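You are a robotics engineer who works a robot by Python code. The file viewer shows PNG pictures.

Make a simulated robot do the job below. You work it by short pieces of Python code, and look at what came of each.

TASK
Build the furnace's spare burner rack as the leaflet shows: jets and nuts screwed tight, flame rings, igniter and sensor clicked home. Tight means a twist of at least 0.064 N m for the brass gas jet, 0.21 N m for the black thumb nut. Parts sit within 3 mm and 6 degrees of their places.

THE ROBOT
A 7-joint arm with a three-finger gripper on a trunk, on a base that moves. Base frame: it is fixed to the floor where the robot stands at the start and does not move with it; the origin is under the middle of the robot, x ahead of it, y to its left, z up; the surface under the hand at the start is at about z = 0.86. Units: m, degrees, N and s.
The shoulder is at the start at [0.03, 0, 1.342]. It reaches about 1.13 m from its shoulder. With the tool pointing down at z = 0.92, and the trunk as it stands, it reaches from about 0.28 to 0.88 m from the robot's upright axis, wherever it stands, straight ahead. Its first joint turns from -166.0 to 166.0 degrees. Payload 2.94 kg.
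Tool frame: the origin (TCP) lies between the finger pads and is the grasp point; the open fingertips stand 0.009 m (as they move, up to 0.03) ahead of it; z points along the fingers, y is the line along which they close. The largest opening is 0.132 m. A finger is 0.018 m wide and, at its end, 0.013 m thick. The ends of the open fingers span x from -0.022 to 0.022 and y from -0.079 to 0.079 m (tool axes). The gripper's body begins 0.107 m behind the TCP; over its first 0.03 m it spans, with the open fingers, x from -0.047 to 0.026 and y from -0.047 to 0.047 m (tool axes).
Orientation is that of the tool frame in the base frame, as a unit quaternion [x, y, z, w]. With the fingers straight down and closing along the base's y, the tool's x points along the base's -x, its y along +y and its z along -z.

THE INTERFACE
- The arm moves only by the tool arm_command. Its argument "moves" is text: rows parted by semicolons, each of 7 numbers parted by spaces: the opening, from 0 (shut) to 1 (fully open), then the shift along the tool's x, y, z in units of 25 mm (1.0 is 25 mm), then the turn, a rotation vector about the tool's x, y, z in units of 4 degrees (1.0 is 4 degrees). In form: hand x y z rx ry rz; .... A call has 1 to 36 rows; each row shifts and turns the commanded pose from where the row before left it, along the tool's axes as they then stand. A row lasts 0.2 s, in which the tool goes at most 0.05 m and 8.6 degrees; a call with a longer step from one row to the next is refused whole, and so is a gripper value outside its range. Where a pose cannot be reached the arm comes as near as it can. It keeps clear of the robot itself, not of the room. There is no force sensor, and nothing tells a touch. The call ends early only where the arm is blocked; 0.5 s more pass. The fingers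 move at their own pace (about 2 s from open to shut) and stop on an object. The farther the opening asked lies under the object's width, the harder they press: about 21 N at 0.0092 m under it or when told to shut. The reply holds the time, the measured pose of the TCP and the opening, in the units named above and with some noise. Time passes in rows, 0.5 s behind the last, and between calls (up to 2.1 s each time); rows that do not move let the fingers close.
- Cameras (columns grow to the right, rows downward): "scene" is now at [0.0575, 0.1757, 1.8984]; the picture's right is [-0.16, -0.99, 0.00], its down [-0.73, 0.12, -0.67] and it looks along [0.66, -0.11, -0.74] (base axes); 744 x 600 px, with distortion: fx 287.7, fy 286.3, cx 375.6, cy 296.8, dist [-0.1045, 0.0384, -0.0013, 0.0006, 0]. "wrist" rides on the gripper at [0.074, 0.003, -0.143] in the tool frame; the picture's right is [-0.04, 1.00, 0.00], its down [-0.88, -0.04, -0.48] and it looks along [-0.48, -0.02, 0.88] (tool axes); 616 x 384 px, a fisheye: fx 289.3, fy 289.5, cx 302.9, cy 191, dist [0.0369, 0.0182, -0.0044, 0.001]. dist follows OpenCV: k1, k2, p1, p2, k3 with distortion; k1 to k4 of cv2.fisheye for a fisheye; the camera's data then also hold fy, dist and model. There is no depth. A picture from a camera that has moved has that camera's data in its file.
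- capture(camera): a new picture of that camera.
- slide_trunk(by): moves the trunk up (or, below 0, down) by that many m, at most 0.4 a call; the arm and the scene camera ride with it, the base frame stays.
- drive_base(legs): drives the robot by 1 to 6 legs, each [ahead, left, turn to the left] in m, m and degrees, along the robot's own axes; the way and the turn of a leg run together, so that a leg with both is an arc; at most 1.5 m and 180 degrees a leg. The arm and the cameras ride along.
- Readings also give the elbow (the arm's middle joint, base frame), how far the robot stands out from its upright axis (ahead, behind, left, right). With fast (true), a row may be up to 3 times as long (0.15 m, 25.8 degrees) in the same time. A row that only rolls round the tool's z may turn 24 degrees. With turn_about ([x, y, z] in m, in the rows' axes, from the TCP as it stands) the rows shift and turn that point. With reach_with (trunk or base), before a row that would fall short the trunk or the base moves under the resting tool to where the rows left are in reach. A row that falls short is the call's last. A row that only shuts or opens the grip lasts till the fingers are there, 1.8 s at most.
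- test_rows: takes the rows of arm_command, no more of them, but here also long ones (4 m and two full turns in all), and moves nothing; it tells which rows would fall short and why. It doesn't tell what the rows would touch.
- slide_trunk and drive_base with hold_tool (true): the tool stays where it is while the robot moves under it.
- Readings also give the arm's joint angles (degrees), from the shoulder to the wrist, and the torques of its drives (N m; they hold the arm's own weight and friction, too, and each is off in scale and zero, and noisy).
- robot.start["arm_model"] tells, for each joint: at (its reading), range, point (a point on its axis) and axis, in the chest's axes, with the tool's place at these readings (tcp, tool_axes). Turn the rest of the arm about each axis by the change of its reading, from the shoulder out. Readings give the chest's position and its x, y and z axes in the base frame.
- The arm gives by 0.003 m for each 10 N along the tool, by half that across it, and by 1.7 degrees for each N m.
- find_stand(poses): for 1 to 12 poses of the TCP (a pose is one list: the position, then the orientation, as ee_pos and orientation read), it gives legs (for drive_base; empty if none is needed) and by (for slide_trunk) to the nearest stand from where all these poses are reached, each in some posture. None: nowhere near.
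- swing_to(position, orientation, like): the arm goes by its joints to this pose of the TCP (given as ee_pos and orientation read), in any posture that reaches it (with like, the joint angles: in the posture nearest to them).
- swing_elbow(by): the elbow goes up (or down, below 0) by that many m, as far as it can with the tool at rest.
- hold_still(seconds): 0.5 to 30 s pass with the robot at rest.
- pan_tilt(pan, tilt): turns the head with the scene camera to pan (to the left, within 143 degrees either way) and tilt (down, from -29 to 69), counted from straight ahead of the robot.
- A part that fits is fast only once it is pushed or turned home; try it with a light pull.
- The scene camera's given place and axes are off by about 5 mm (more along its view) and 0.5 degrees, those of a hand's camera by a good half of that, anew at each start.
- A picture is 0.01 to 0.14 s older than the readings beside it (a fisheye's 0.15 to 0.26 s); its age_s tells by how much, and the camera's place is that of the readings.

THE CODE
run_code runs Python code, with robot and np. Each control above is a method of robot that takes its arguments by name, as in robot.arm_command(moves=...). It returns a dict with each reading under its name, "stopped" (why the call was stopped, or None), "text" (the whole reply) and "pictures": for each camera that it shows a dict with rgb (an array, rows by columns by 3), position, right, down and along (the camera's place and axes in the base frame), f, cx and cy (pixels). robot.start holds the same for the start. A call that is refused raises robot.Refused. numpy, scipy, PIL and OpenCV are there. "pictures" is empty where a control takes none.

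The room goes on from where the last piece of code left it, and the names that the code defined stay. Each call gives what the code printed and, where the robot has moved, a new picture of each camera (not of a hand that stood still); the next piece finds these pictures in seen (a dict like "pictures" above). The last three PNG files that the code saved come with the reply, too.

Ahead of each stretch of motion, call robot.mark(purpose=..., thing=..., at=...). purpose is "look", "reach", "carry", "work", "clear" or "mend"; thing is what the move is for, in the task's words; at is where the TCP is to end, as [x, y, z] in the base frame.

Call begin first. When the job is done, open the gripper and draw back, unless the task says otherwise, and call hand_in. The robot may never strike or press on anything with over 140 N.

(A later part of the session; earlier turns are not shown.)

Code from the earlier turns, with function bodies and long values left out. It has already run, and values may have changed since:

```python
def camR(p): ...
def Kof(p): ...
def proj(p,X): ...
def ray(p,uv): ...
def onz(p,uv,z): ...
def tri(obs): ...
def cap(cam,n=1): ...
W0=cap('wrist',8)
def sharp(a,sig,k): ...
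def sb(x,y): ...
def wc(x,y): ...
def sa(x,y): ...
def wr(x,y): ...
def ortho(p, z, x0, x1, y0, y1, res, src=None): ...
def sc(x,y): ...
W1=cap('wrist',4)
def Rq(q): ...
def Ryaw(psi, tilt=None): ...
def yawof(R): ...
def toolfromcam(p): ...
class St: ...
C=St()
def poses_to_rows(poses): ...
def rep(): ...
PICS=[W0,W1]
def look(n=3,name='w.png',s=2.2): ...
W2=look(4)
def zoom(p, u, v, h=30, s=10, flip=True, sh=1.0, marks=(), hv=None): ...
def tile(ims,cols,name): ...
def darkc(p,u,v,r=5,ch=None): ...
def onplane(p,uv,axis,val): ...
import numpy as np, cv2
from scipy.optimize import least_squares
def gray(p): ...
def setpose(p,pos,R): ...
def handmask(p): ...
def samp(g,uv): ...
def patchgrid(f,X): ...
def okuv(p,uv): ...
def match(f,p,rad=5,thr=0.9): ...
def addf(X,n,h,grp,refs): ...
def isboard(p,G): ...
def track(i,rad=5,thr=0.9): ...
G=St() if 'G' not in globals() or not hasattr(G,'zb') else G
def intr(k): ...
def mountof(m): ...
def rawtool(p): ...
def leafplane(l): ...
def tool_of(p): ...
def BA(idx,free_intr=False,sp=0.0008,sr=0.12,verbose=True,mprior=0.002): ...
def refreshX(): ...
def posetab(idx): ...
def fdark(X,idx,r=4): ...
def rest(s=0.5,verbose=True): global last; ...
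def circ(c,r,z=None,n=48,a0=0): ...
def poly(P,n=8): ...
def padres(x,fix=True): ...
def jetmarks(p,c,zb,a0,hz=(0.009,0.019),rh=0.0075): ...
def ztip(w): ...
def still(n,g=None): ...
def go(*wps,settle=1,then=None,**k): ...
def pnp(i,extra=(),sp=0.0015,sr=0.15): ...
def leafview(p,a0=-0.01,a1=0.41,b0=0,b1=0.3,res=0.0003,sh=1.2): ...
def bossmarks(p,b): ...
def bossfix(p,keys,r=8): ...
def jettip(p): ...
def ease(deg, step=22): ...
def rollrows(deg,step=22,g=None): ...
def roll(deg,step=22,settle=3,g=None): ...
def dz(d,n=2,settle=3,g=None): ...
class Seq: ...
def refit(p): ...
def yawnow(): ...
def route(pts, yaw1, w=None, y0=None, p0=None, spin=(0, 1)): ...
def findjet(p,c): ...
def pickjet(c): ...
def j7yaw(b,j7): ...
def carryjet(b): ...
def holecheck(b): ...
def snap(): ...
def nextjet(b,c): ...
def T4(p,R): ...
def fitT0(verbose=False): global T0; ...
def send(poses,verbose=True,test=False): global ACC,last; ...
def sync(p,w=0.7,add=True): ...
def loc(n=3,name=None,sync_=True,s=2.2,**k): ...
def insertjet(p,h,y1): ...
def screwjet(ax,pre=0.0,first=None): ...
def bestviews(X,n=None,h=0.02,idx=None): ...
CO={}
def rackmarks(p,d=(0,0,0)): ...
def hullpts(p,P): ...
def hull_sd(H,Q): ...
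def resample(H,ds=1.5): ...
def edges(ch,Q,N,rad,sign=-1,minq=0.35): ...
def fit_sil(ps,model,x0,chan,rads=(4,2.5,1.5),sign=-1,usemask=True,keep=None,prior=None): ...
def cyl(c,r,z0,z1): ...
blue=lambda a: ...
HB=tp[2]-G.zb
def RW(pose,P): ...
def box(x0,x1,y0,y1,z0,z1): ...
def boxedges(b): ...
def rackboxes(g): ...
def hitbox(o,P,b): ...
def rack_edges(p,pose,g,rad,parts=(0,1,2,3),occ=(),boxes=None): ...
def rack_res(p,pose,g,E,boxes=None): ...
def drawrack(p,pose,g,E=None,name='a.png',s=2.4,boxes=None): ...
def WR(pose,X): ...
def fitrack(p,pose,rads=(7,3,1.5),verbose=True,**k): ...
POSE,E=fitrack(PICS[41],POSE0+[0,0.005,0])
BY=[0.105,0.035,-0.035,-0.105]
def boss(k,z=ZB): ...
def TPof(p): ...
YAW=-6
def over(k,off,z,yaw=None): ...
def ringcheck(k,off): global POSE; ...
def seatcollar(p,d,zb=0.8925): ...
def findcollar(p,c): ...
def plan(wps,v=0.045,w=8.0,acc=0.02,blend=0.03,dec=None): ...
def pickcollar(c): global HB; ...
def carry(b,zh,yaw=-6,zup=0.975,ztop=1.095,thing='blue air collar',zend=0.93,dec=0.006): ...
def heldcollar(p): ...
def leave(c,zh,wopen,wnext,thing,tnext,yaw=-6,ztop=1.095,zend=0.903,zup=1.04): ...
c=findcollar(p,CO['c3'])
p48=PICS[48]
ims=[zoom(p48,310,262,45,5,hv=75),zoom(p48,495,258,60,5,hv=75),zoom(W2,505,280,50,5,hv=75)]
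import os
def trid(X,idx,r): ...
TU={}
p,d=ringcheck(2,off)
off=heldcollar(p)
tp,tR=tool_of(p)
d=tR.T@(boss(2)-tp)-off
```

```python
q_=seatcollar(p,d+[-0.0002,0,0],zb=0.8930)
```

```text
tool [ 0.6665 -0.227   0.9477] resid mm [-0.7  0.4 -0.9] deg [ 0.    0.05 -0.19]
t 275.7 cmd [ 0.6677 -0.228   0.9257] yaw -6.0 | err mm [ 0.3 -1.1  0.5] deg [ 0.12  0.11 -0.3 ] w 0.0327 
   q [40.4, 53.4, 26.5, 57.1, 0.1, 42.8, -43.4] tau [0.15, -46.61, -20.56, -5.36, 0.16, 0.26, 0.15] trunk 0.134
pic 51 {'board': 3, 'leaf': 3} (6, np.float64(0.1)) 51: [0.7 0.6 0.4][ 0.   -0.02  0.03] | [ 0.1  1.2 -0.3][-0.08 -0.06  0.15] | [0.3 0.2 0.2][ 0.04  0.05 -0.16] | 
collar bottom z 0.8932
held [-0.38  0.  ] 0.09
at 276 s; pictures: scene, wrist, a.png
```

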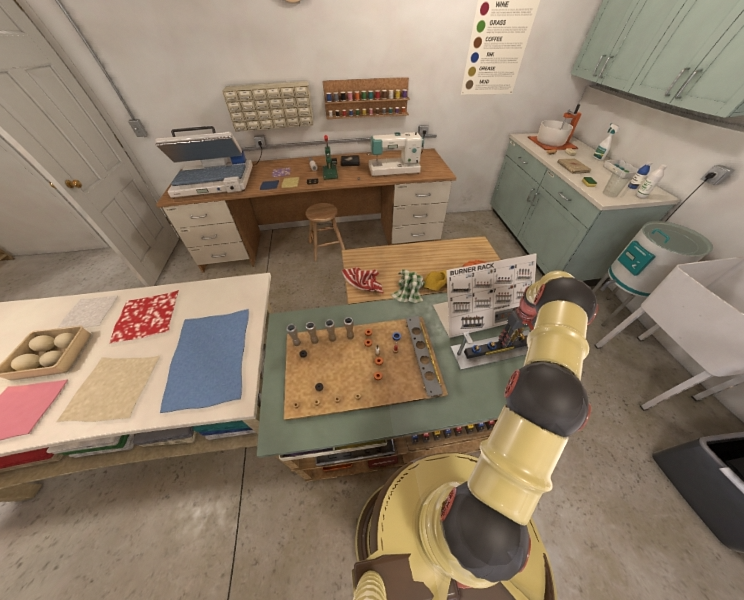

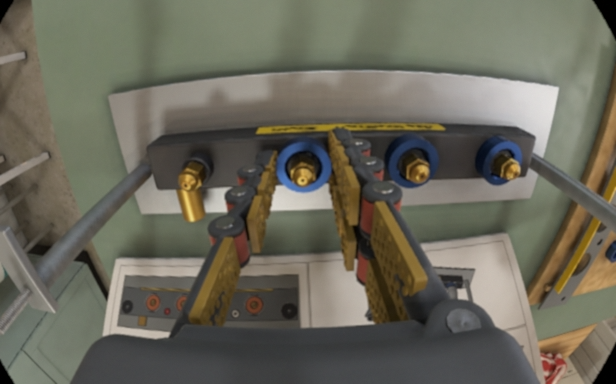

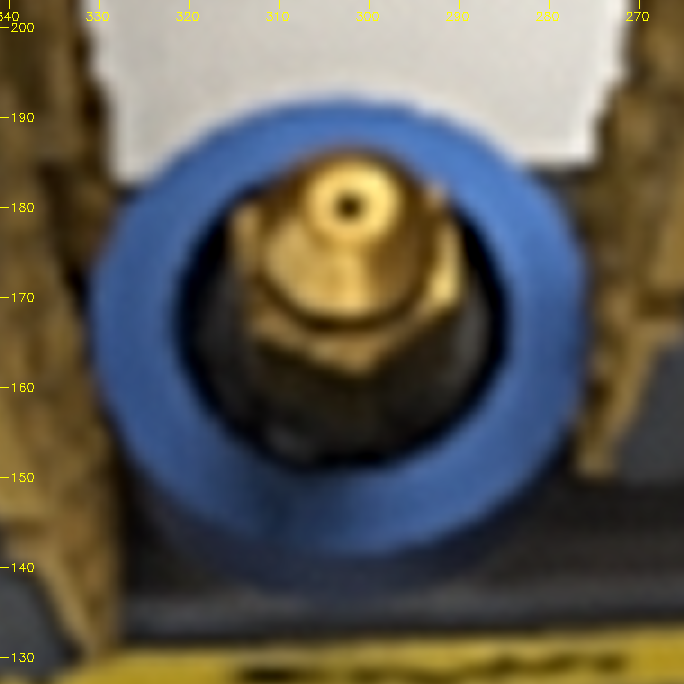

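```python
sync(q_,0.0,add=False)
leave(CO['c4'],0.95,0.044,0.052,'blue air collar','blue air collar')
p=loc(3,None,sync=False);sync(p,0.3);c=findcollar(p,CO['c4'])
```

```text
tool [ 0.6681 -0.2279  0.9259] resid mm [-0.4  0.6 -0.8] deg [ 0.04  0.05 -0.16]
t 281.9 cmd [0.8581 0.1854 0.95  ] yaw -6.0 | err mm [0.6 1.5 2.2] deg [ 0.11 -0.01 -0.07] w 0.0524 
   q [2.4, 43.5, 31.2, 67.0, 0.1, 38.0, -5.5] tau [0.49, -45.23, -20.11, -4.21, 0.05, 0.23, 0.09] trunk 0.134
pic 52 {'board': 9} (9, np.float64(0.2)) 52: [-0.5  1.2  0.9][-0.01 -0.02 -0.04] | [ 0.   1.6 -0.4][-0.24  0.06 -0.13] | [0.6 3.1 1.8][-0.13  0.05 -0.2 ] | 
  tool [0.8587 0.1885 0.9518] resid mm [0.6 2.9 1.6] deg [-0.13  0.07 -0.21]
collar [0.859  0.185  0.0165] 0.3 shift [ 0.9 -0.4  0. ]
at 282 s; pictures: scene, wrist, a.png
```

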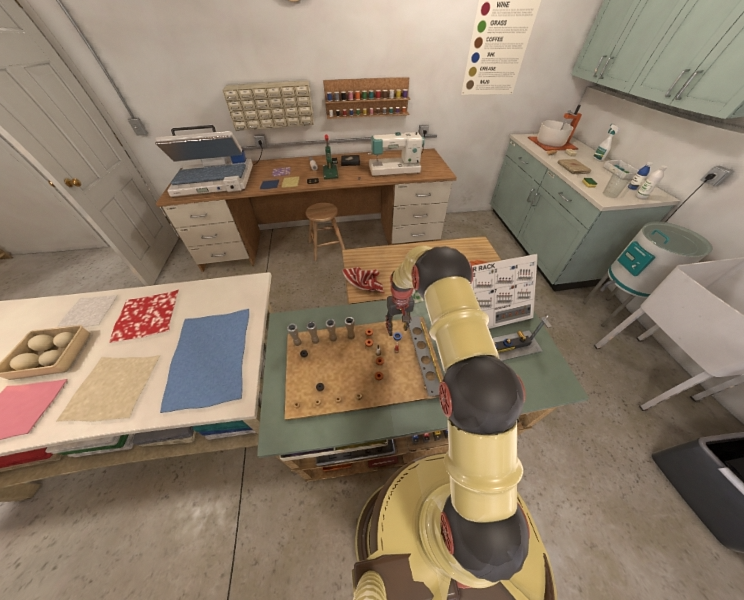

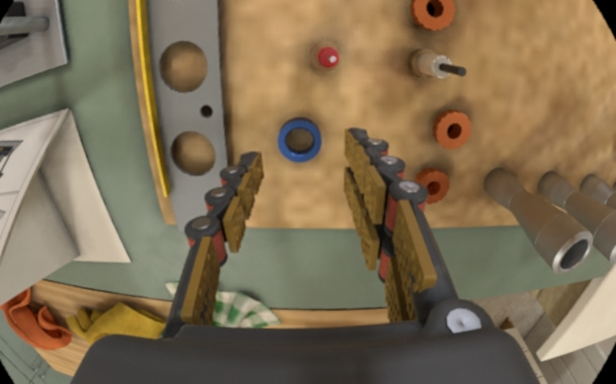

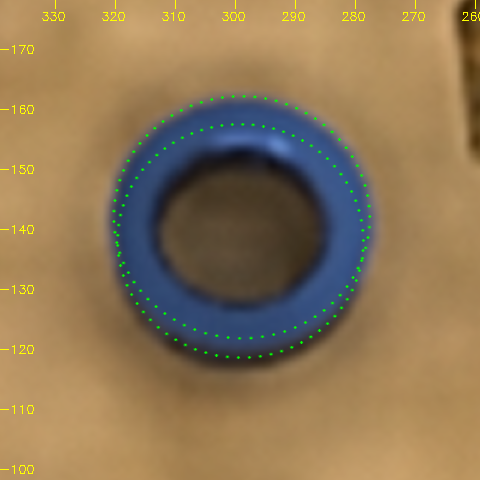

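```python
off=pickcollar(c-[0.0002,0,0])
sync(PICS[-1],0.0,add=False)
carry(over(3,off,0),0.917+HB,zup=1.02)
p,d=ringcheck(3,off);off=heldcollar(p);tp,tR=tool_of(p);d=tR.T@(boss(3)-tp)-off;print(d*1e3)
```

```text
t 284.8 cmd [0.8588 0.185  0.9025] yaw -6.0 | err mm [ 0.2 -1.6 -0.4] deg [ 0.11 -0.01 -0.07] w 0.0333 
   q [2.7, 48.8, 31.6, 63.9, 0.1, 35.5, -5.9] tau [1.59, -43.86, -18.32, -4.37, -0.05, 0.15, 0.18] trunk 0.134
pic 53 {'board': 3} (3, np.float64(0.12)) 53: [ 0.6 -0.5  1.9][ 0.06  0.01 -0.15] | [-0.3  0.8 -0.7][-0.12  0.21 -0.32] | [-0.1 -0.8 -1.1][-0.   0.2 -0.4] | 
HB 0.03162476204953257
held [0.33 0.32] 0.06
  tool [0.8587 0.1842 0.9014] resid mm [ 0.   0.  -0.6] deg [-0.   0.2 -0.4]
t 290.8 cmd [ 0.6606 -0.2979  0.9486] yaw -6.0 | err mm [ 0.1 -0.4 -0.1] deg [ 0.23  0.1  -0.07] w 0.0333 
   q [44.1, 59.8, 20.9, 48.3, 0.0, 50.8, -47.2] tau [0.57, -50.33, -21.87, -6.13, 0.18, 0.37, 0.12] trunk 0.134
pic 54 {'board': 1, 'leaf': 6} (7, np.float64(0.11)) 54: [ 0.8 -0.7  1.2][-0.06 -0.04  0.07] | [-0.6 -0.4 -0.5][-0.2   0.03 -0.07] | [-0.5 -0.8 -0.7][ 0.04  0.13 -0.15] | 
rack [ 0.6719 -0.1926 -0.1091] deg -6.25 shift mm [0.29 0.55] ddeg -0.04 med 0.36 363
boss minus part, tool mm [-0.67  1.38 44.96]
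jet tip px [306.03 164.59] model [305.74 164.44]
held [0.43 0.25] 0.14
[-0.77385012  1.45148281 44.95636046]
at 291 s; pictures: scene, wrist, a.png
```

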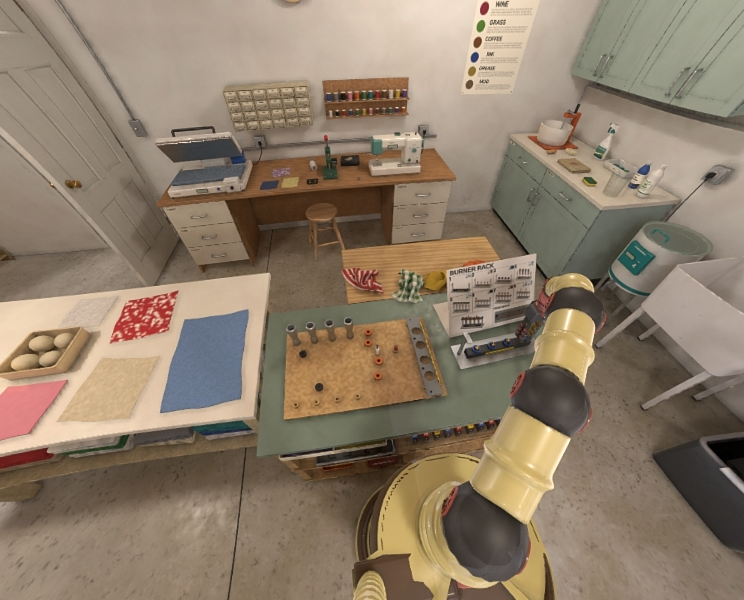

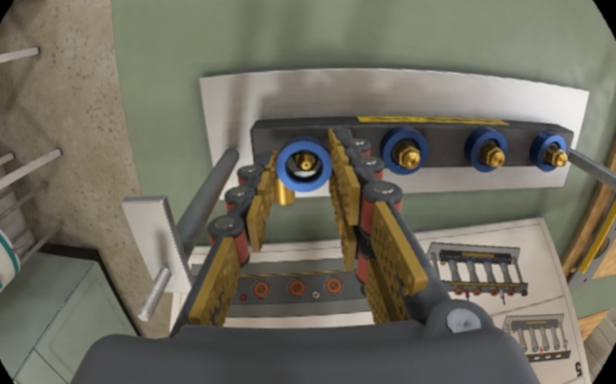

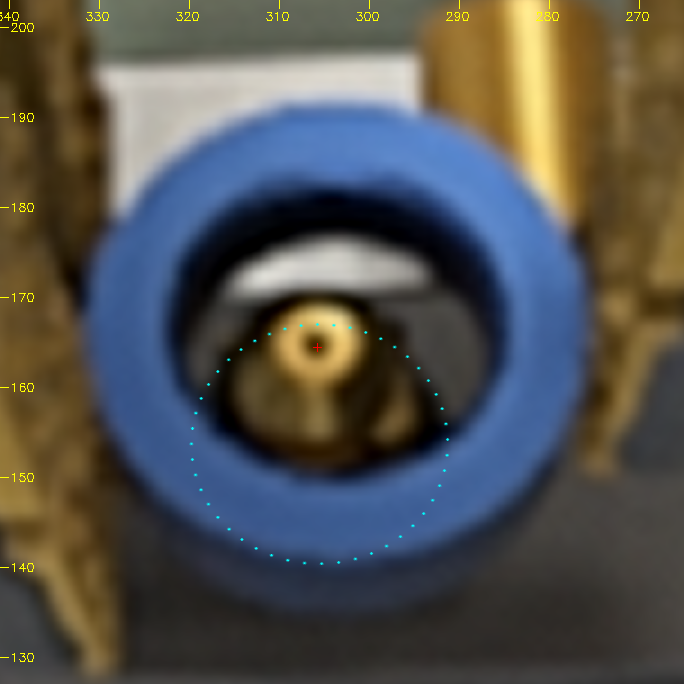

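```python
q_=seatcollar(p,d+[-0.0001,0.0001,0],zb=0.8935)
```

```text
tool [ 0.6601 -0.2987  0.948 ] resid mm [-0.4 -0.7 -0.6] deg [ 0.03  0.12 -0.14]
t 292.6 cmd [ 0.6611 -0.2972  0.9251] yaw -6.0 | err mm [-0.2  0.1  0.9] deg [-0.11  0.12 -0.07] w 0.0333 
   q [44.0, 61.7, 21.1, 47.3, -0.1, 49.4, -47.0] tau [-0.56, -47.69, -19.08, -3.76, 0.45, 1.17, 0.15] trunk 0.134
pic 55 {'leaf': 5} (5, np.float64(0.09)) 55: [0.6 1.5 1.9][ 0.04 -0.08  0.06] | [0.3 0.5 0. ][-0.15 -0.03 -0.11] | [0.1 0.6 0.9][-0.26  0.09 -0.18] | 
collar bottom z 0.8944
held [ 0.34 -0.03] 0.17
at 293 s; pictures: scene, wrist, a.png
```

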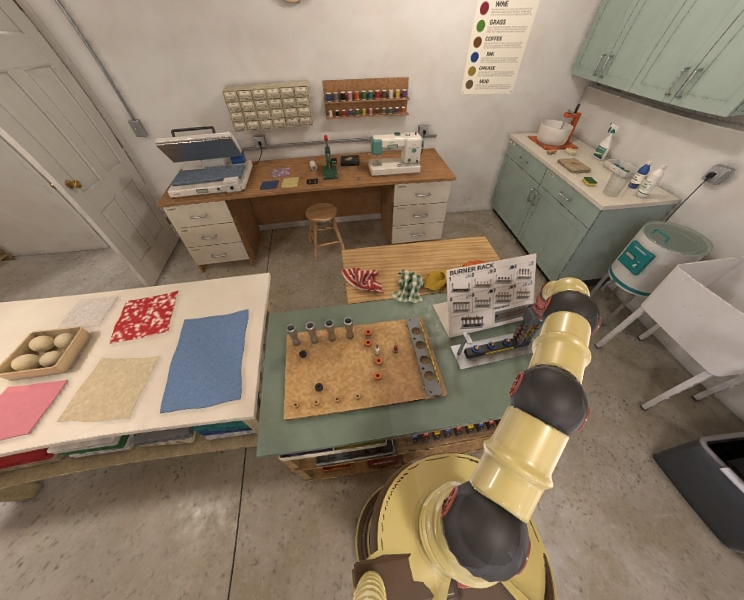

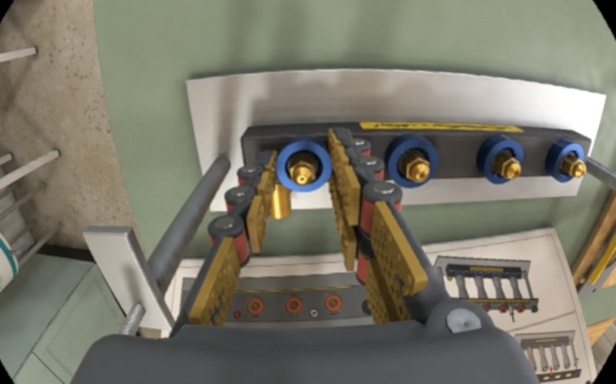

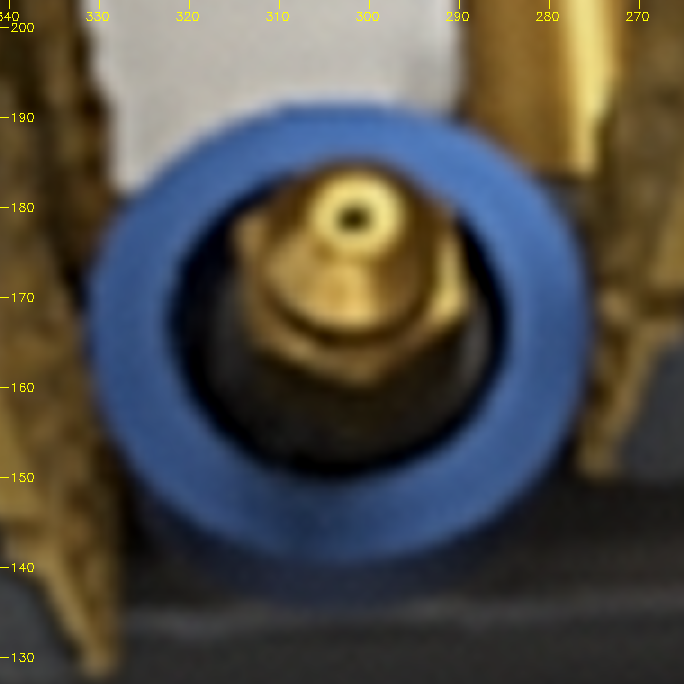

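```python
src6=r'''
def sil_side(o,c,prof,ts,axis=np.array([0,0,1.])):
    # side outline of a body of revolution; c: base centre, prof: [(h,r)], ts: (segment,fraction,side)
    a=axis/np.linalg.norm(axis);d=o-c;dz_=d@a;dr=d-dz_*a;D=np.linalg.norm(dr);e1=dr/D;e2=np.cross(a,e1);out=[]
    for k,t,sd in ts:
        (h0,r0),(h1,r1)=prof[k],prof[k+1];h=h0+t*(h1-h0);r=r0+t*(r1-r0);s=(r1-r0)/(h1-h0)
        cs=np.clip((r+s*(dz_-h))/D,-1,1);out.append(c+h*a+r*(cs*e1+sd*np.sqrt(1-cs*cs)*e2))
    return np.array(out)
def arc(o,c,h,r,angs,axis=np.array([0,0,1.])):
    a=axis/np.linalg.norm(axis);d=o-c;dr=d-(d@a)*a;e1=dr/np.linalg.norm(dr);e2=np.cross(a,e1);t=np.radians(angs)
    return c+h*a+r*(np.cos(t)[:,None]*e1+np.sin(t)[:,None]*e2)
def cedges(im,Q,N,rad):
    t=np.arange(-rad-1,rad+1.01,.25);P=(Q[:,None]+t[None,:,None]*N[:,None]).reshape(-1,2)
    v=np.stack([samp(im[...,k],P).reshape(len(Q),-1) for k in range(3)],-1);g=np.linalg.norm(v[:,8:]-v[:,:-8],axis=-1);tt=t[4:-4];k=g.argmax(1);m=g.max(1)
    ok=(k>0)&(k<len(tt)-1)&(m>10);w=np.clip(g-0.7*m[:,None],0,None)*(np.abs(tt[None]-tt[k][:,None])<1.6)
    return Q+((w*tt).sum(1)/(w.sum(1)+1e-9))[:,None]*N,ok
def fit_curves(ps,curves,x0,rads=(4,2.5,1.5),usemask=True,prior=None,xs=1e-3):
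    # curves(p,x) -> list of 3D polylines
    x=np.array(x0,float)
    for rad in rads:
        E=[]
        for p in ps:
            Q=[];N=[]
            for P in curves(p,x):
                q=proj(p,P);T=np.gradient(q,axis=0);n=np.c_[T[:,1],-T[:,0]];Q.append(q);N.append(n/(np.linalg.norm(n,axis=1)[:,None]+1e-12))
            Q=np.concatenate(Q);N=np.concatenate(N);e,ok=cedges(p['f32'],Q,N,rad);ok&=(e[:,0]>2)&(e[:,0]<612)&(e[:,1]>2)&(e[:,1]<380)
            if usemask: ok&=handmask(p)[np.clip(e[:,1].round().astype(int),0,383),np.clip(e[:,0].round().astype(int),0,615)]>0
            E.append((e,N,ok))
        f=lambda x:np.concatenate([((proj(p,np.concatenate(curves(p,x)))-e)*N).sum(1)[ok] for p,(e,N,ok) in zip(ps,E)]+([prior(x)] if prior else []))
        s=least_squares(f,x,x_scale=xs,loss='soft_l1',f_scale=.3);x=s.x
    return x,float(np.median(np.abs(s.fun)).round(2)),[e[ok] for e,N,ok in E]
def tubecurves(p,c,t,axis=np.array([0,0,1.]),top=True,segs=(0,1,2,3)):
    prof=[(0,t[0]),(t[1],t[0]),(t[2],t[3]),(t[4],t[5]),(t[6]-0.002,t[5])];o=p['position'];out=[]
    for k in segs:
        for sd in(1,-1): out.append(sil_side(o,c,prof,[(k,f,sd) for f in np.linspace(.1,.9,10 if k==2 else 5)],axis))
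    out.append(arc(o,c,0.0005,t[0],np.linspace(-70,70,15),axis))
    if top: out+=[arc(o,c,t[6],t[7],np.linspace(0,350,36),axis),arc(o,c,t[6]-.002,t[5],np.linspace(-75,75,15),axis)]
    return out
'''
exec(src6)
TB=np.array([0.0145,0.015,0.04,0.0115,0.085,0.0185,0.113,0.0135])
p52=PICS[52];p44=PICS[44]
T4xy=np.array([0.9245,0.3695]);step=np.array([np.sin(np.radians(9.5)),np.cos(np.radians(9.5))])*0.075
ims=[]
for p_,k in ((p48,0),(p52,0),(p48,2),(p48,3),(W2,2),(p44,1)):
    c=np.r_[T4xy+k*step,G.zb];u=proj(p_,c+[0,0,.06])[0]
    ims.append(zoom(p_,u[0],u[1],60,4,hv=75,marks=[(proj(p_,np.concatenate(tubecurves(p_,c,TB))),(0,255,0))]))
tile(ims,3,'b.png')
```

```text
at 293 s; pictures: b.png
```

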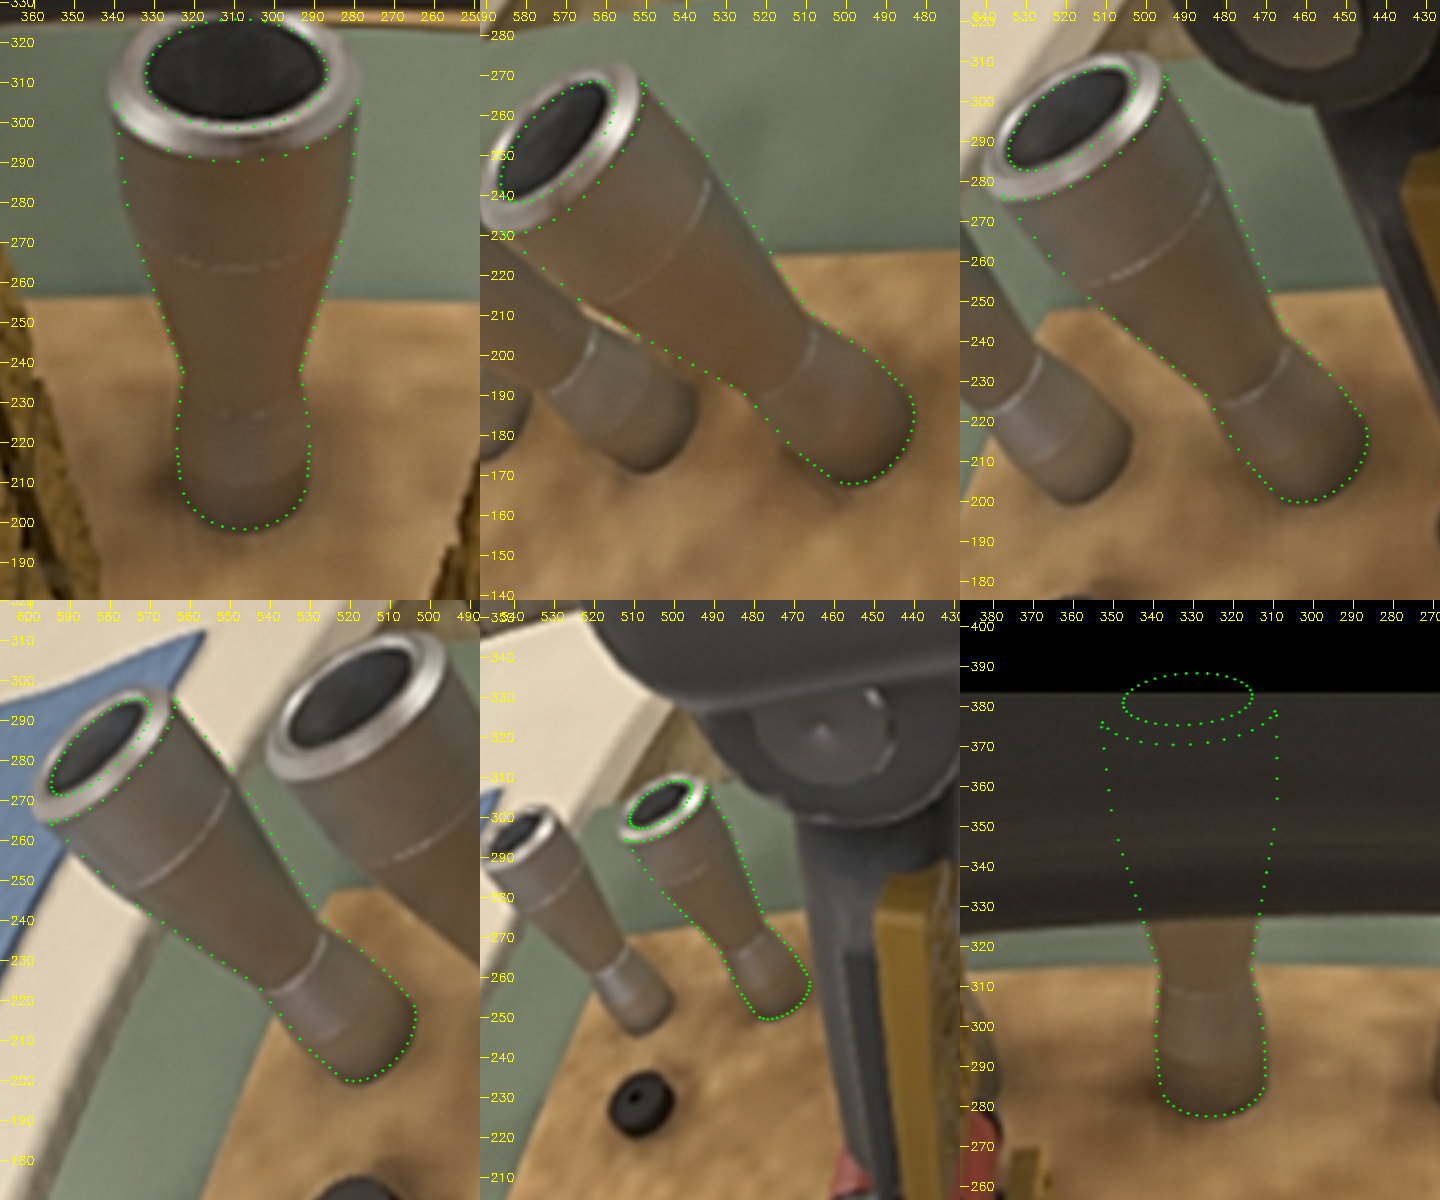

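```python
x,e,E=fit_curves([p48,p52],lambda p,x:tubecurves(p,np.r_[x[:2],G.zb],x[2:]),np.r_[T4xy,TB],rads=(3,2,1.5));print(x.round(4),e);TB=x[2:].copy();TUB=[np.r_[x[:2],G.zb]]
for k,ps_ in ((1,[p44,PICS[49]]),(2,[p48,W2]),(3,[p48,W2])):
    x,e,E=fit_curves(ps_,lambda p,x:tubecurves(p,np.r_[x[:2],G.zb],TB),T4xy+k*step,rads=(3,2,1.5));print(x.round(4),e);TUB.append(np.r_[x,G.zb])
ZT=G.zb+TB[6];ZGT=ZT+0.008;print(ZT)
sync(q_,0.0,add=False)
c=TUB[0]
print(send(plan(route([(0.66,-0.29,1.1),(0.76,0.08,1.12),(*TUB[3][:2],1.1),(*TUB[3][:2],ZGT),(*TUB[3][:2],1.1)],-9.5)),test=True))
leave(c,1.055,0.044,0.056,'blue air collar','burner tube',yaw=-9.5,ztop=1.105,zend=ZGT)
p=loc(3,None,sync=False);sync(p,0.3)
def findtube(p,c):
    x,e,E=fit_curves([p],lambda p,x:tubecurves(p,np.r_[x[:2],G.zb],TB),c[:2],rads=(4,2,1.5));X=np.r_[x,G.zb];print('tube',X.round(4),e,'shift',((X-c)*1e3).round(1))
    tile([zoom(p,303,150,60,6,marks=[(proj(p,np.concatenate(tubecurves(p,X,TB))),(0,255,0))])],1,'a.png');return X
c=findtube(p,c)
```

```text
[0.924  0.3698 0.0154 0.0157 0.0409 0.0115 0.09   0.0188 0.1142 0.0132] 0.17
[0.9358 0.4435] 0.17
[0.9483 0.5174] 0.15
[0.9604 0.5913] 0.16
0.9840120082613746
  tool [ 0.6612 -0.2966  0.926 ] resid mm [-0.3 -0.1  0.3] deg [-0.26  0.09 -0.18]
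every row is in reach
t 299.9 cmd [0.924  0.3698 1.055 ] yaw -9.5 | err mm [-1.3 -1.7  1.2] deg [0.02 0.23 0.1 ] w 0.0556 
   q [-12.7, 42.4, 24.6, 61.8, 0.1, 51.0, 12.8] tau [0.53, -46.18, -21.07, -5.35, 0.2, 0.28, 0.09] trunk 0.134
pic 56 {'board': 24} (24, np.float64(0.31)) 56: [0.5 1.  0.9][-0.08  0.01  0.1 ] | [ 0.9  2.2 -0.5][-0.11  0.07  0.03] | [-0.4  0.5  0.7][-0.09  0.29  0.13] | 
  tool [0.9236 0.3703 1.0557] resid mm [-0.4  0.4  0.7] deg [-0.09  0.3   0.12]
tube [0.9236 0.3698 0.8698] 0.25 shift [-0.4 -0.1  0. ]
at 300 s; pictures: scene, wrist, a.png
```

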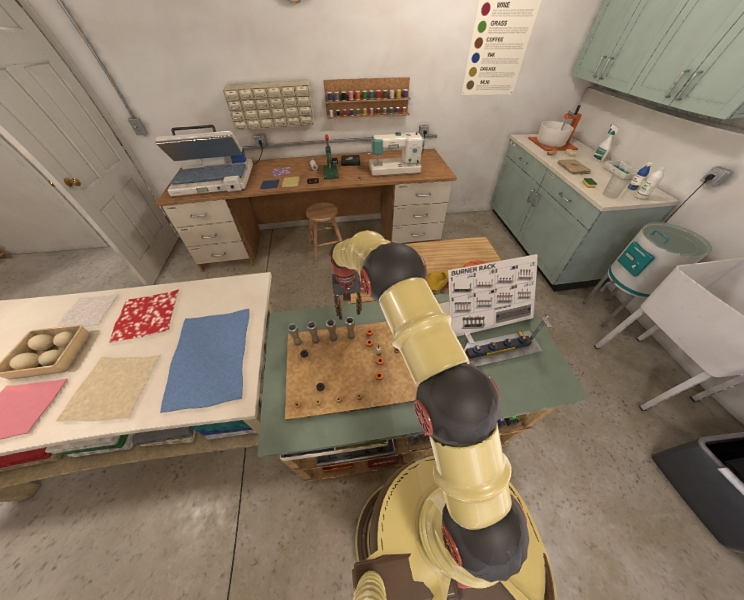

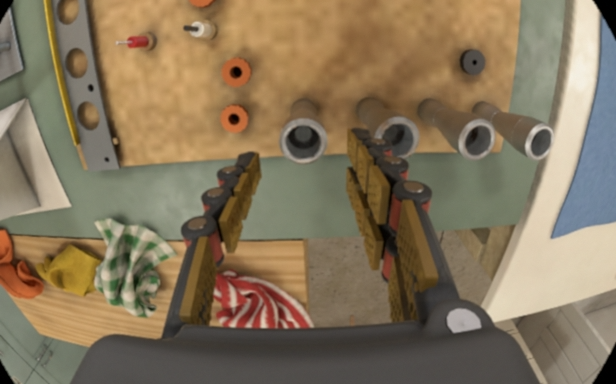

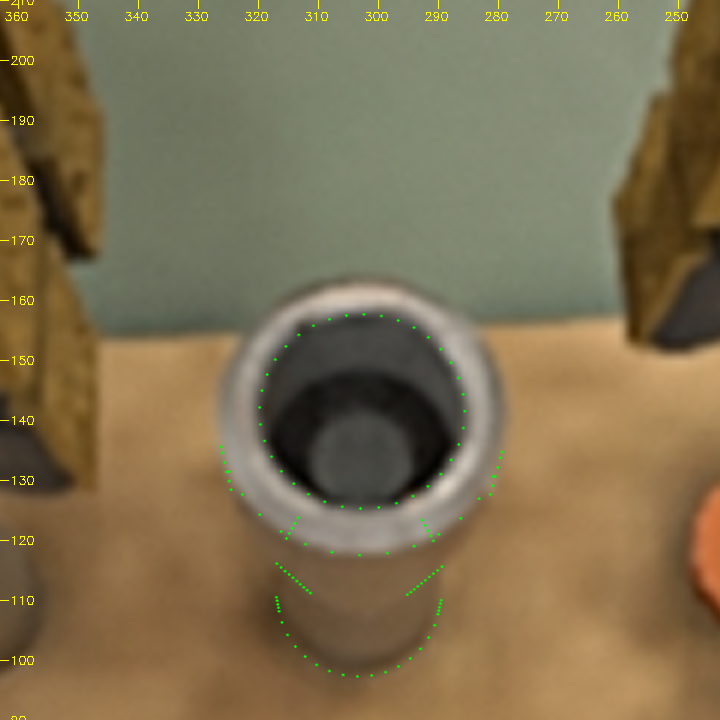

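```python
ZGT=ZT+0.010
def heldtube(p,x0=(-0.0003,0.0003,0,0)):
    T=TPof(p)
    def cur(p_,x):
        a=np.array([x[2],x[3],-1.]);top=np.array([x[0],x[1],HB-TB[6]]);c=top-a/np.linalg.norm(a)*TB[6];o=p_['position']
        return [arc(o,c,0.0005,TB[0],np.linspace(-75,75,25),a),arc(o,c,TB[6],TB[7],np.linspace(0,350,36),a),arc(o,c,TB[6]-.002,TB[5],np.linspace(-45,45,11),a)]
    x,e,E=fit_curves([T],cur,x0,rads=(4,2,1.5),usemask=False,xs=[1e-3,1e-3,1e-2,1e-2])
    bot=np.array([x[0]-x[2]*TB[6],x[1]-x[3]*TB[6],0]);print('tube top',(x[:2]*1e3).round(2),'bottom',(bot[:2]*1e3).round(2),e)
    return bot,x,proj(T,np.concatenate(cur(T,x)))
def picktube(c):
    global HB
    r=Seq().path([([c[0],c[1],1.02],-9.5),([c[0],c[1],ZGT],-9.5)],v=0.025,acc=0.009,dec=0.006).grip(0.031).run()
    assert 0.035<r['width']<0.0395,'width'
    q_=loc(2,None,sync=False);HB=tool_of(q_)[0][2]-G.zb;print('HB',HB);return heldtube(q_)[0]
def carrytube(k,off):
    b=over(k,off,0);robot.mark(purpose='carry',thing='burner tube',at=[b[0],b[1],0.9057+HB])
    wp=route([(C.p[0],C.p[1],1.05),(C.p[0]-0.06,C.p[1]-0.03,1.125),(0.72,0.08,1.185),(b[0],max(b[1],-0.1),1.185)]+([(b[0],b[1],1.17)] if k else [])+[(b[0],b[1],0.928+HB)],YAW,spin=(0.1,.9))
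    Seq().path(wp,acc=0.014,dec=0.006,blend=0.035).run(settle=3)
def tubecheck(k):
    global POSE
    p=loc(3,None,sync=False);POSE,E=fitrack(p,POSE,rads=(3,1.5),occ=OCC(p));tp,tR=tool_of(p);off,x,mk=heldtube(p)
    d=tR.T@(boss(k,0.9057)-tp)-off;print('collar minus tube bottom, tool mm',(d*1e3).round(2))
    tile([zoom(p,303,150,55,7,marks=[(mk,(0,255,0)),(proj(p,circ(boss(k,.9047),.017)),(0,255,255))])],1,'a.png');return p,d
PLACED=[]
def OCC(p):
    tp=WR(POSE,tool_of(p)[0])[0]
    return [(-.019,.019,y-.019,y+.019,.894,1.02 if j in PLACED else .907) for j,y in enumerate(BY)]+[(tp[0]-.022,tp[0]+.022,tp[1]-.022,tp[1]+.022,tp[2]-.125,tp[2])]
off=picktube(c)
sync(PICS[-1],0.0)
carrytube(0,off)
p,d=tubecheck(0)
```

```text
t 302.2 cmd [0.9236 0.3698 0.994 ] yaw -9.5 | err mm [-1.8 -0.5  0.3] deg [-0.09  0.35  0.1 ] w 0.0373 
   q [-12.7, 47.1, 25.9, 60.0, 0.0, 46.9, 12.9] tau [0.14, -46.28, -21.21, -5.71, 0.04, 0.39, 0.25] trunk 0.134
pic 57 {'board': 22} (22, np.float64(0.43)) 57: [-0.1  1.2  1.4][-0.07  0.03  0.05] | [-0.1 -0.  -0. ][-0.15  0.01 -0.01] | [-1.9 -0.5  0.3][-0.24  0.36  0.08] | 
HB 0.12444188321135718
tube top [-1.78  0.11] bottom [-2.83  1.67] 0.24
  tool [0.9217 0.3693 0.9943] resid mm [-1.9 -0.4  0.4] deg [-0.24  0.36  0.07]
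t 308.1 cmd [ 0.6803 -0.0896  1.0524] yaw -6.0 | err mm [-1.7  0.3 -1.8] deg [ 0.    0.   -0.19] w 0.0373 
   q [31.3, 29.1, 32.4, 77.6, -0.1, 40.8, -34.2] tau [1.05, -40.9, -20.21, -5.36, 0.16, 0.31, 0.09] trunk 0.134
pic 58 {'board': 42, 'leaf': 37} (79, np.float64(0.14)) 58: [ 1.2 -2.7  1.8][0.05 0.02 0.11] | [ 0.3 -0.2  0.6][-0.09  0.21 -0.02] | [-1.5  0.1 -1.2][-0.09  0.21 -0.21] | 
rack [ 0.6714 -0.1926 -0.1081] deg -6.19 shift mm [-0.5  -0.02] ddeg 0.06 med 0.16 393
tube top [-1.75 -0.28] bottom [-2.8   1.25] 0.25
collar minus tube bottom, tool mm [ -1.39   0.71 145.52]
at 308 s; pictures: scene, wrist, a.png
```

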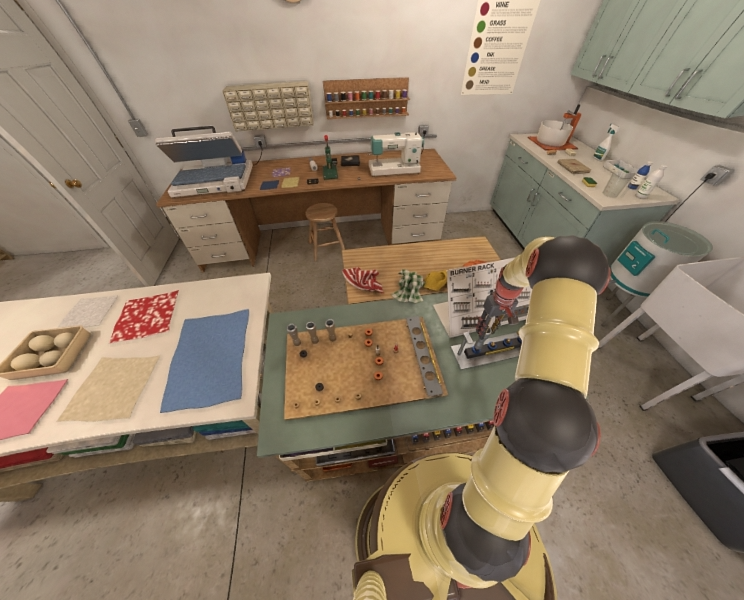

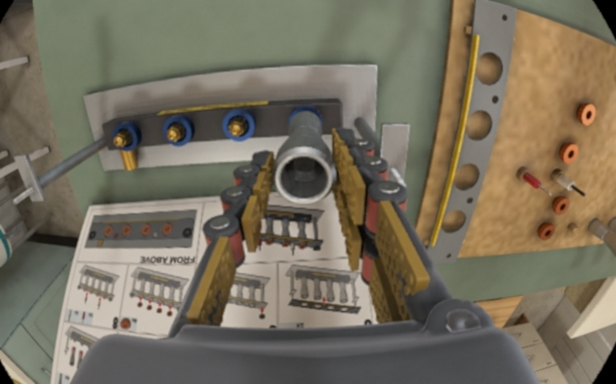

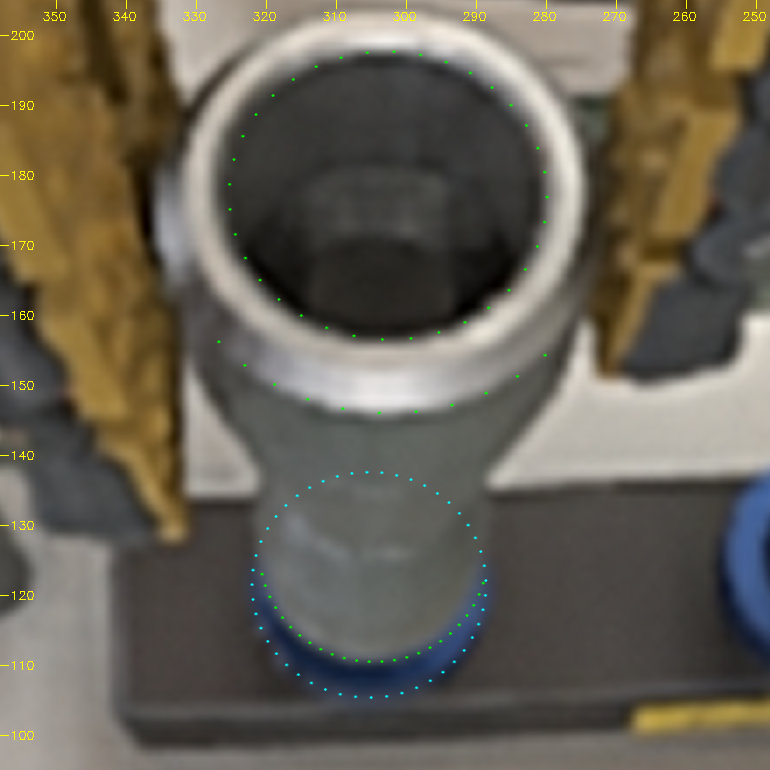

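```python
def lowertube(p,d,zb,k):
    sync(p,1.0);R=Ryaw(YAW);t=C.p+R@np.array([d[0],d[1],0])
    z0=C.p[2]-HB
    wp=([([t[0],t[1],0.921+HB],YAW)] if z0>0.923 else [([t[0],t[1],C.p[2]-.001],YAW)])+[([t[0],t[1],zb+HB],YAW)]
    Seq().path(wp,v=0.005,acc=0.004,blend=0.001).run(settle=3)
    q_,d=tubecheck(k);print('tube bottom z',round(tool_of(q_)[0][2]-HB,4));return q_,d
q_,d=lowertube(p,d,0.9097,0)
```

```text
tool [ 0.6789 -0.0895  1.0512] resid mm [-1.3  0.1 -1.1] deg [-0.1   0.21 -0.2 ]
t 309.8 cmd [ 0.6803 -0.0889  1.0341] yaw -6.0 | err mm [ 0.7 -1.2  5.1] deg [ 0.    0.   -0.07] w 0.0373 
   q [31.3, 30.5, 32.5, 76.7, 0.1, 40.0, -34.4] tau [1.5, -35.68, -17.37, -3.27, 0.08, -0.01, 0.11] trunk 0.134
pic 59 {'board': 40, 'leaf': 39} (79, np.float64(0.13)) 59: [0.6 0.4 1.1][-0.09 -0.05  0.05] | [-0.2  2.4 -0.2][-0.12  0.09 -0.12] | [0.5 1.2 4.9][-0.12  0.09 -0.19] | 
rack [ 0.6714 -0.1927 -0.1081] deg -6.19 shift mm [ 0.01 -0.07] ddeg -0.00 med 0.16 398
tube top [-1.85  0.03] bottom [-2.44  1.79] 0.29
collar minus tube bottom, tool mm [  0.25  -1.89 133.29]
tube bottom z 0.9146
at 310 s; pictures: scene, wrist, a.png
```

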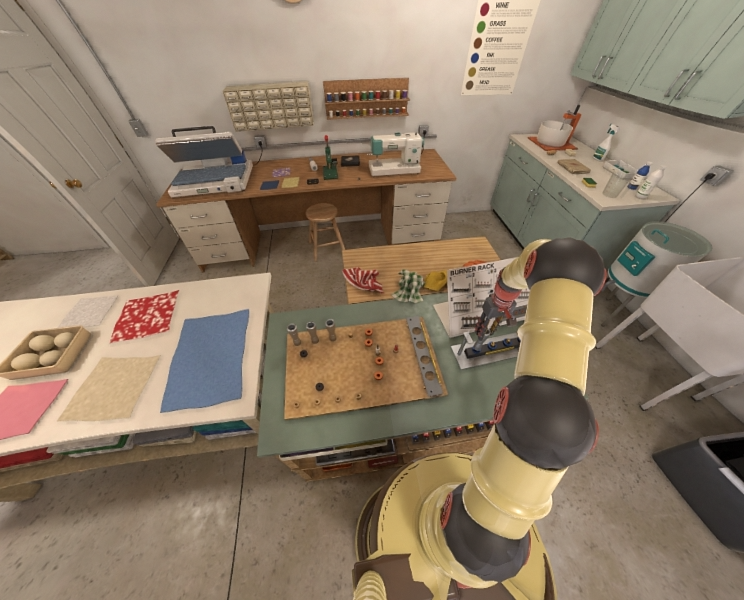

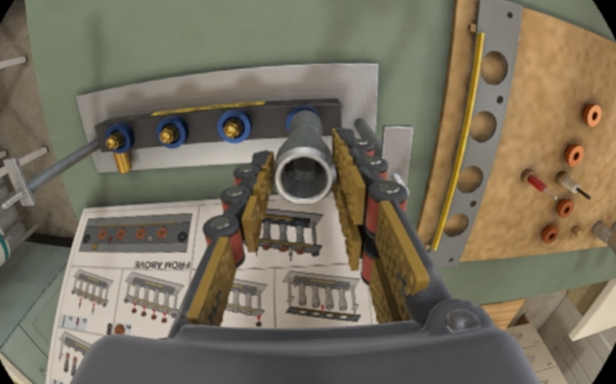

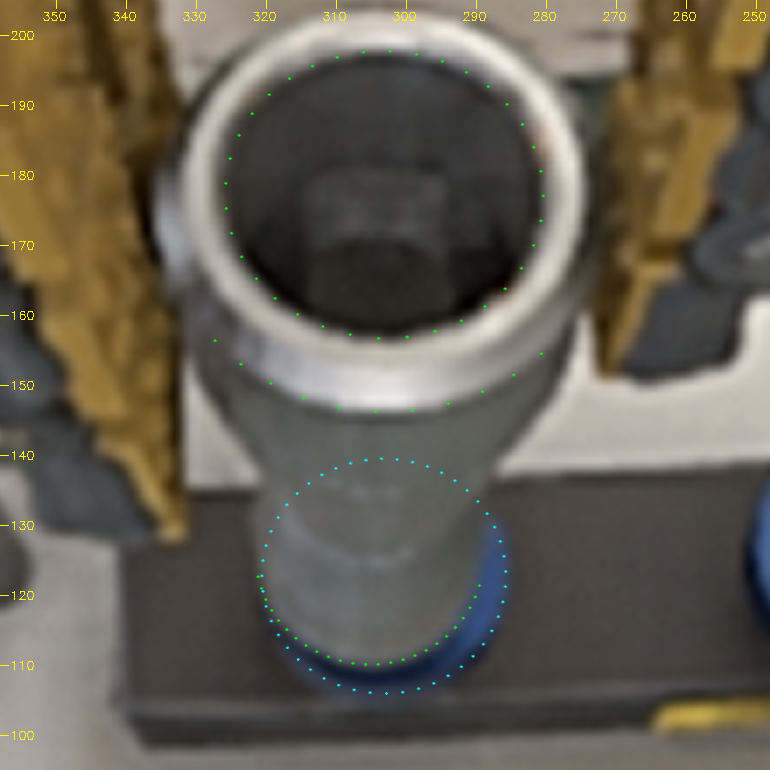

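```python
robot.mark(purpose='mend',thing='burner tube',at=[C.p[0],C.p[1]-0.002,0.9057+HB])
R=Ryaw(YAW);t=C.p+R@np.array([0.0002,-0.0017,0])
s=Seq().dz(0.0055,2);s.p=np.array([t[0],t[1],s.p[2]]);s.add(2).dz(-0.0062,3).run(settle=3)
q_,d=tubecheck(0);print('tube bottom z',round(tool_of(q_)[0][2]-HB,4))
```

```text
t 311.9 cmd [ 0.68   -0.0906  1.0334] yaw -6.0 | err mm [0.1 0.4 1.7] deg [ 0.    0.   -0.19] w 0.0373 
   q [31.4, 30.7, 32.7, 76.7, 0.0, 39.8, -34.3] tau [0.33, -40.15, -20.08, -5.12, -0.08, 0.38, 0.29] trunk 0.134
pic 60 {'board': 40, 'leaf': 37} (77, np.float64(0.13)) 60: [-0.2  2.   1.6][-0.08  0.05  0.06] | [-0.1  0.9  0.5][-0.14  0.13 -0.01] | [0.  1.4 2.2][-0.14  0.13 -0.2 ] | 
rack [ 0.6714 -0.1927 -0.1081] deg -6.20 shift mm [0.01 0.02] ddeg -0.00 med 0.16 394
tube top [-1.72 -0.13] bottom [-2.97  1.45] 0.29
collar minus tube bottom, tool mm [5.0000e-02 1.6000e-01 1.2993e+02]
tube bottom z 0.9112
at 312 s; pictures: scene, wrist, a.png
```

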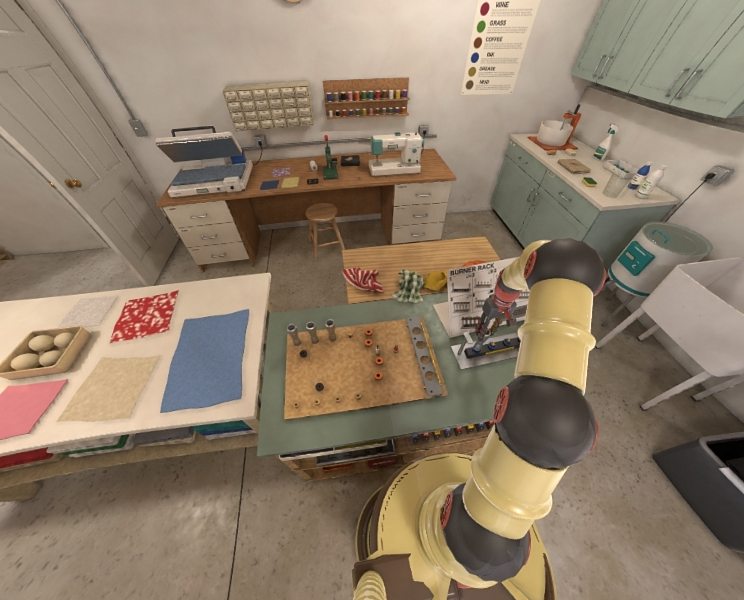

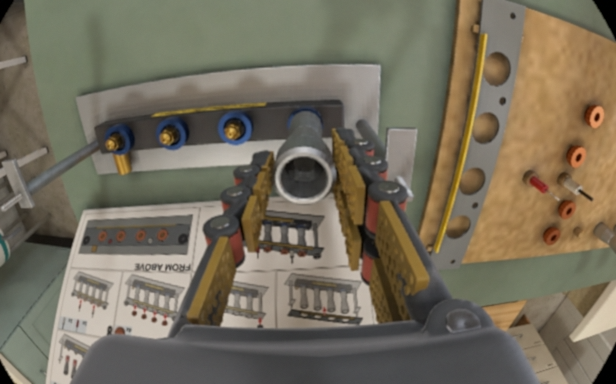

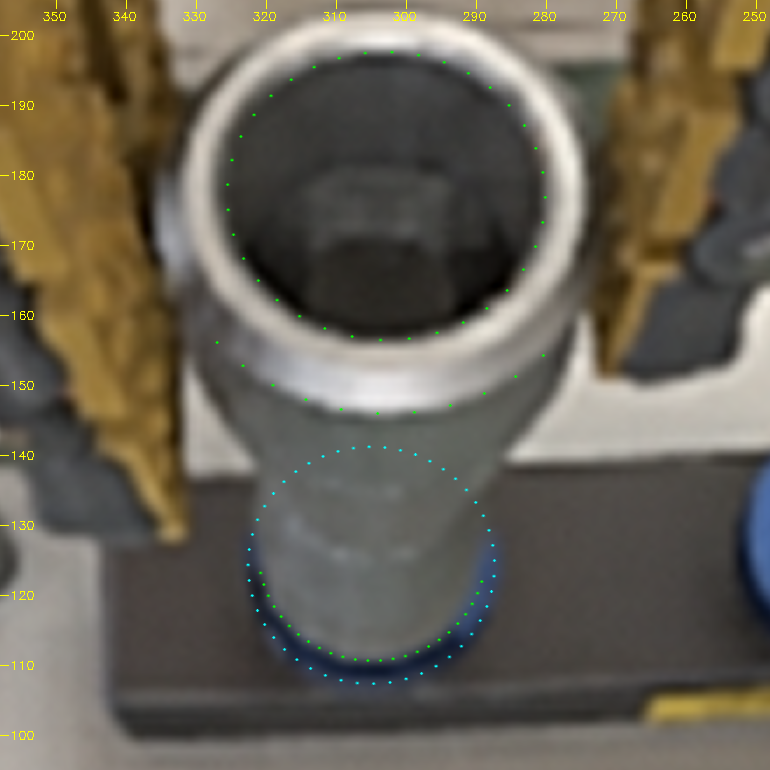

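```python
robot.mark(purpose='carry',thing='burner tube',at=[C.p[0],C.p[1],0.9057+HB])
Seq().dz(-0.007,3).run(settle=3)
q_,d=tubecheck(0);print('tube bottom z',round(tool_of(q_)[0][2]-HB,4))
```

```text
t 313.2 cmd [ 0.68   -0.0906  1.0264] yaw -6.0 | err mm [ 0.3 -0.1  4.6] deg [-0.01 -0.11 -0.19] w 0.0373 
   q [31.4, 31.2, 32.8, 76.4, 0.1, 39.3, -34.4] tau [0.57, -37.73, -18.73, -4.39, -0.07, 0.4, 0.24] trunk 0.134
pic 61 {'board': 36, 'leaf': 37} (73, np.float64(0.15)) 61: [0.4 0.4 1. ][-0.05  0.09  0.01] | [ 0.6  1.3 -1. ][-0.1   0.18  0.01] | [0.9 1.2 3.5][-0.11  0.07 -0.18] | 
rack [ 0.6715 -0.1927 -0.1078] deg -6.17 shift mm [ 0.04 -0.03] ddeg 0.02 med 0.15 384
tube top [-1.7  -0.12] bottom [-3.17  1.59] 0.27
collar minus tube bottom, tool mm [ 1.2700e+00 -1.0000e-02  1.2425e+02]
tube bottom z 0.9055
at 313 s; pictures: scene, wrist, a.png
```

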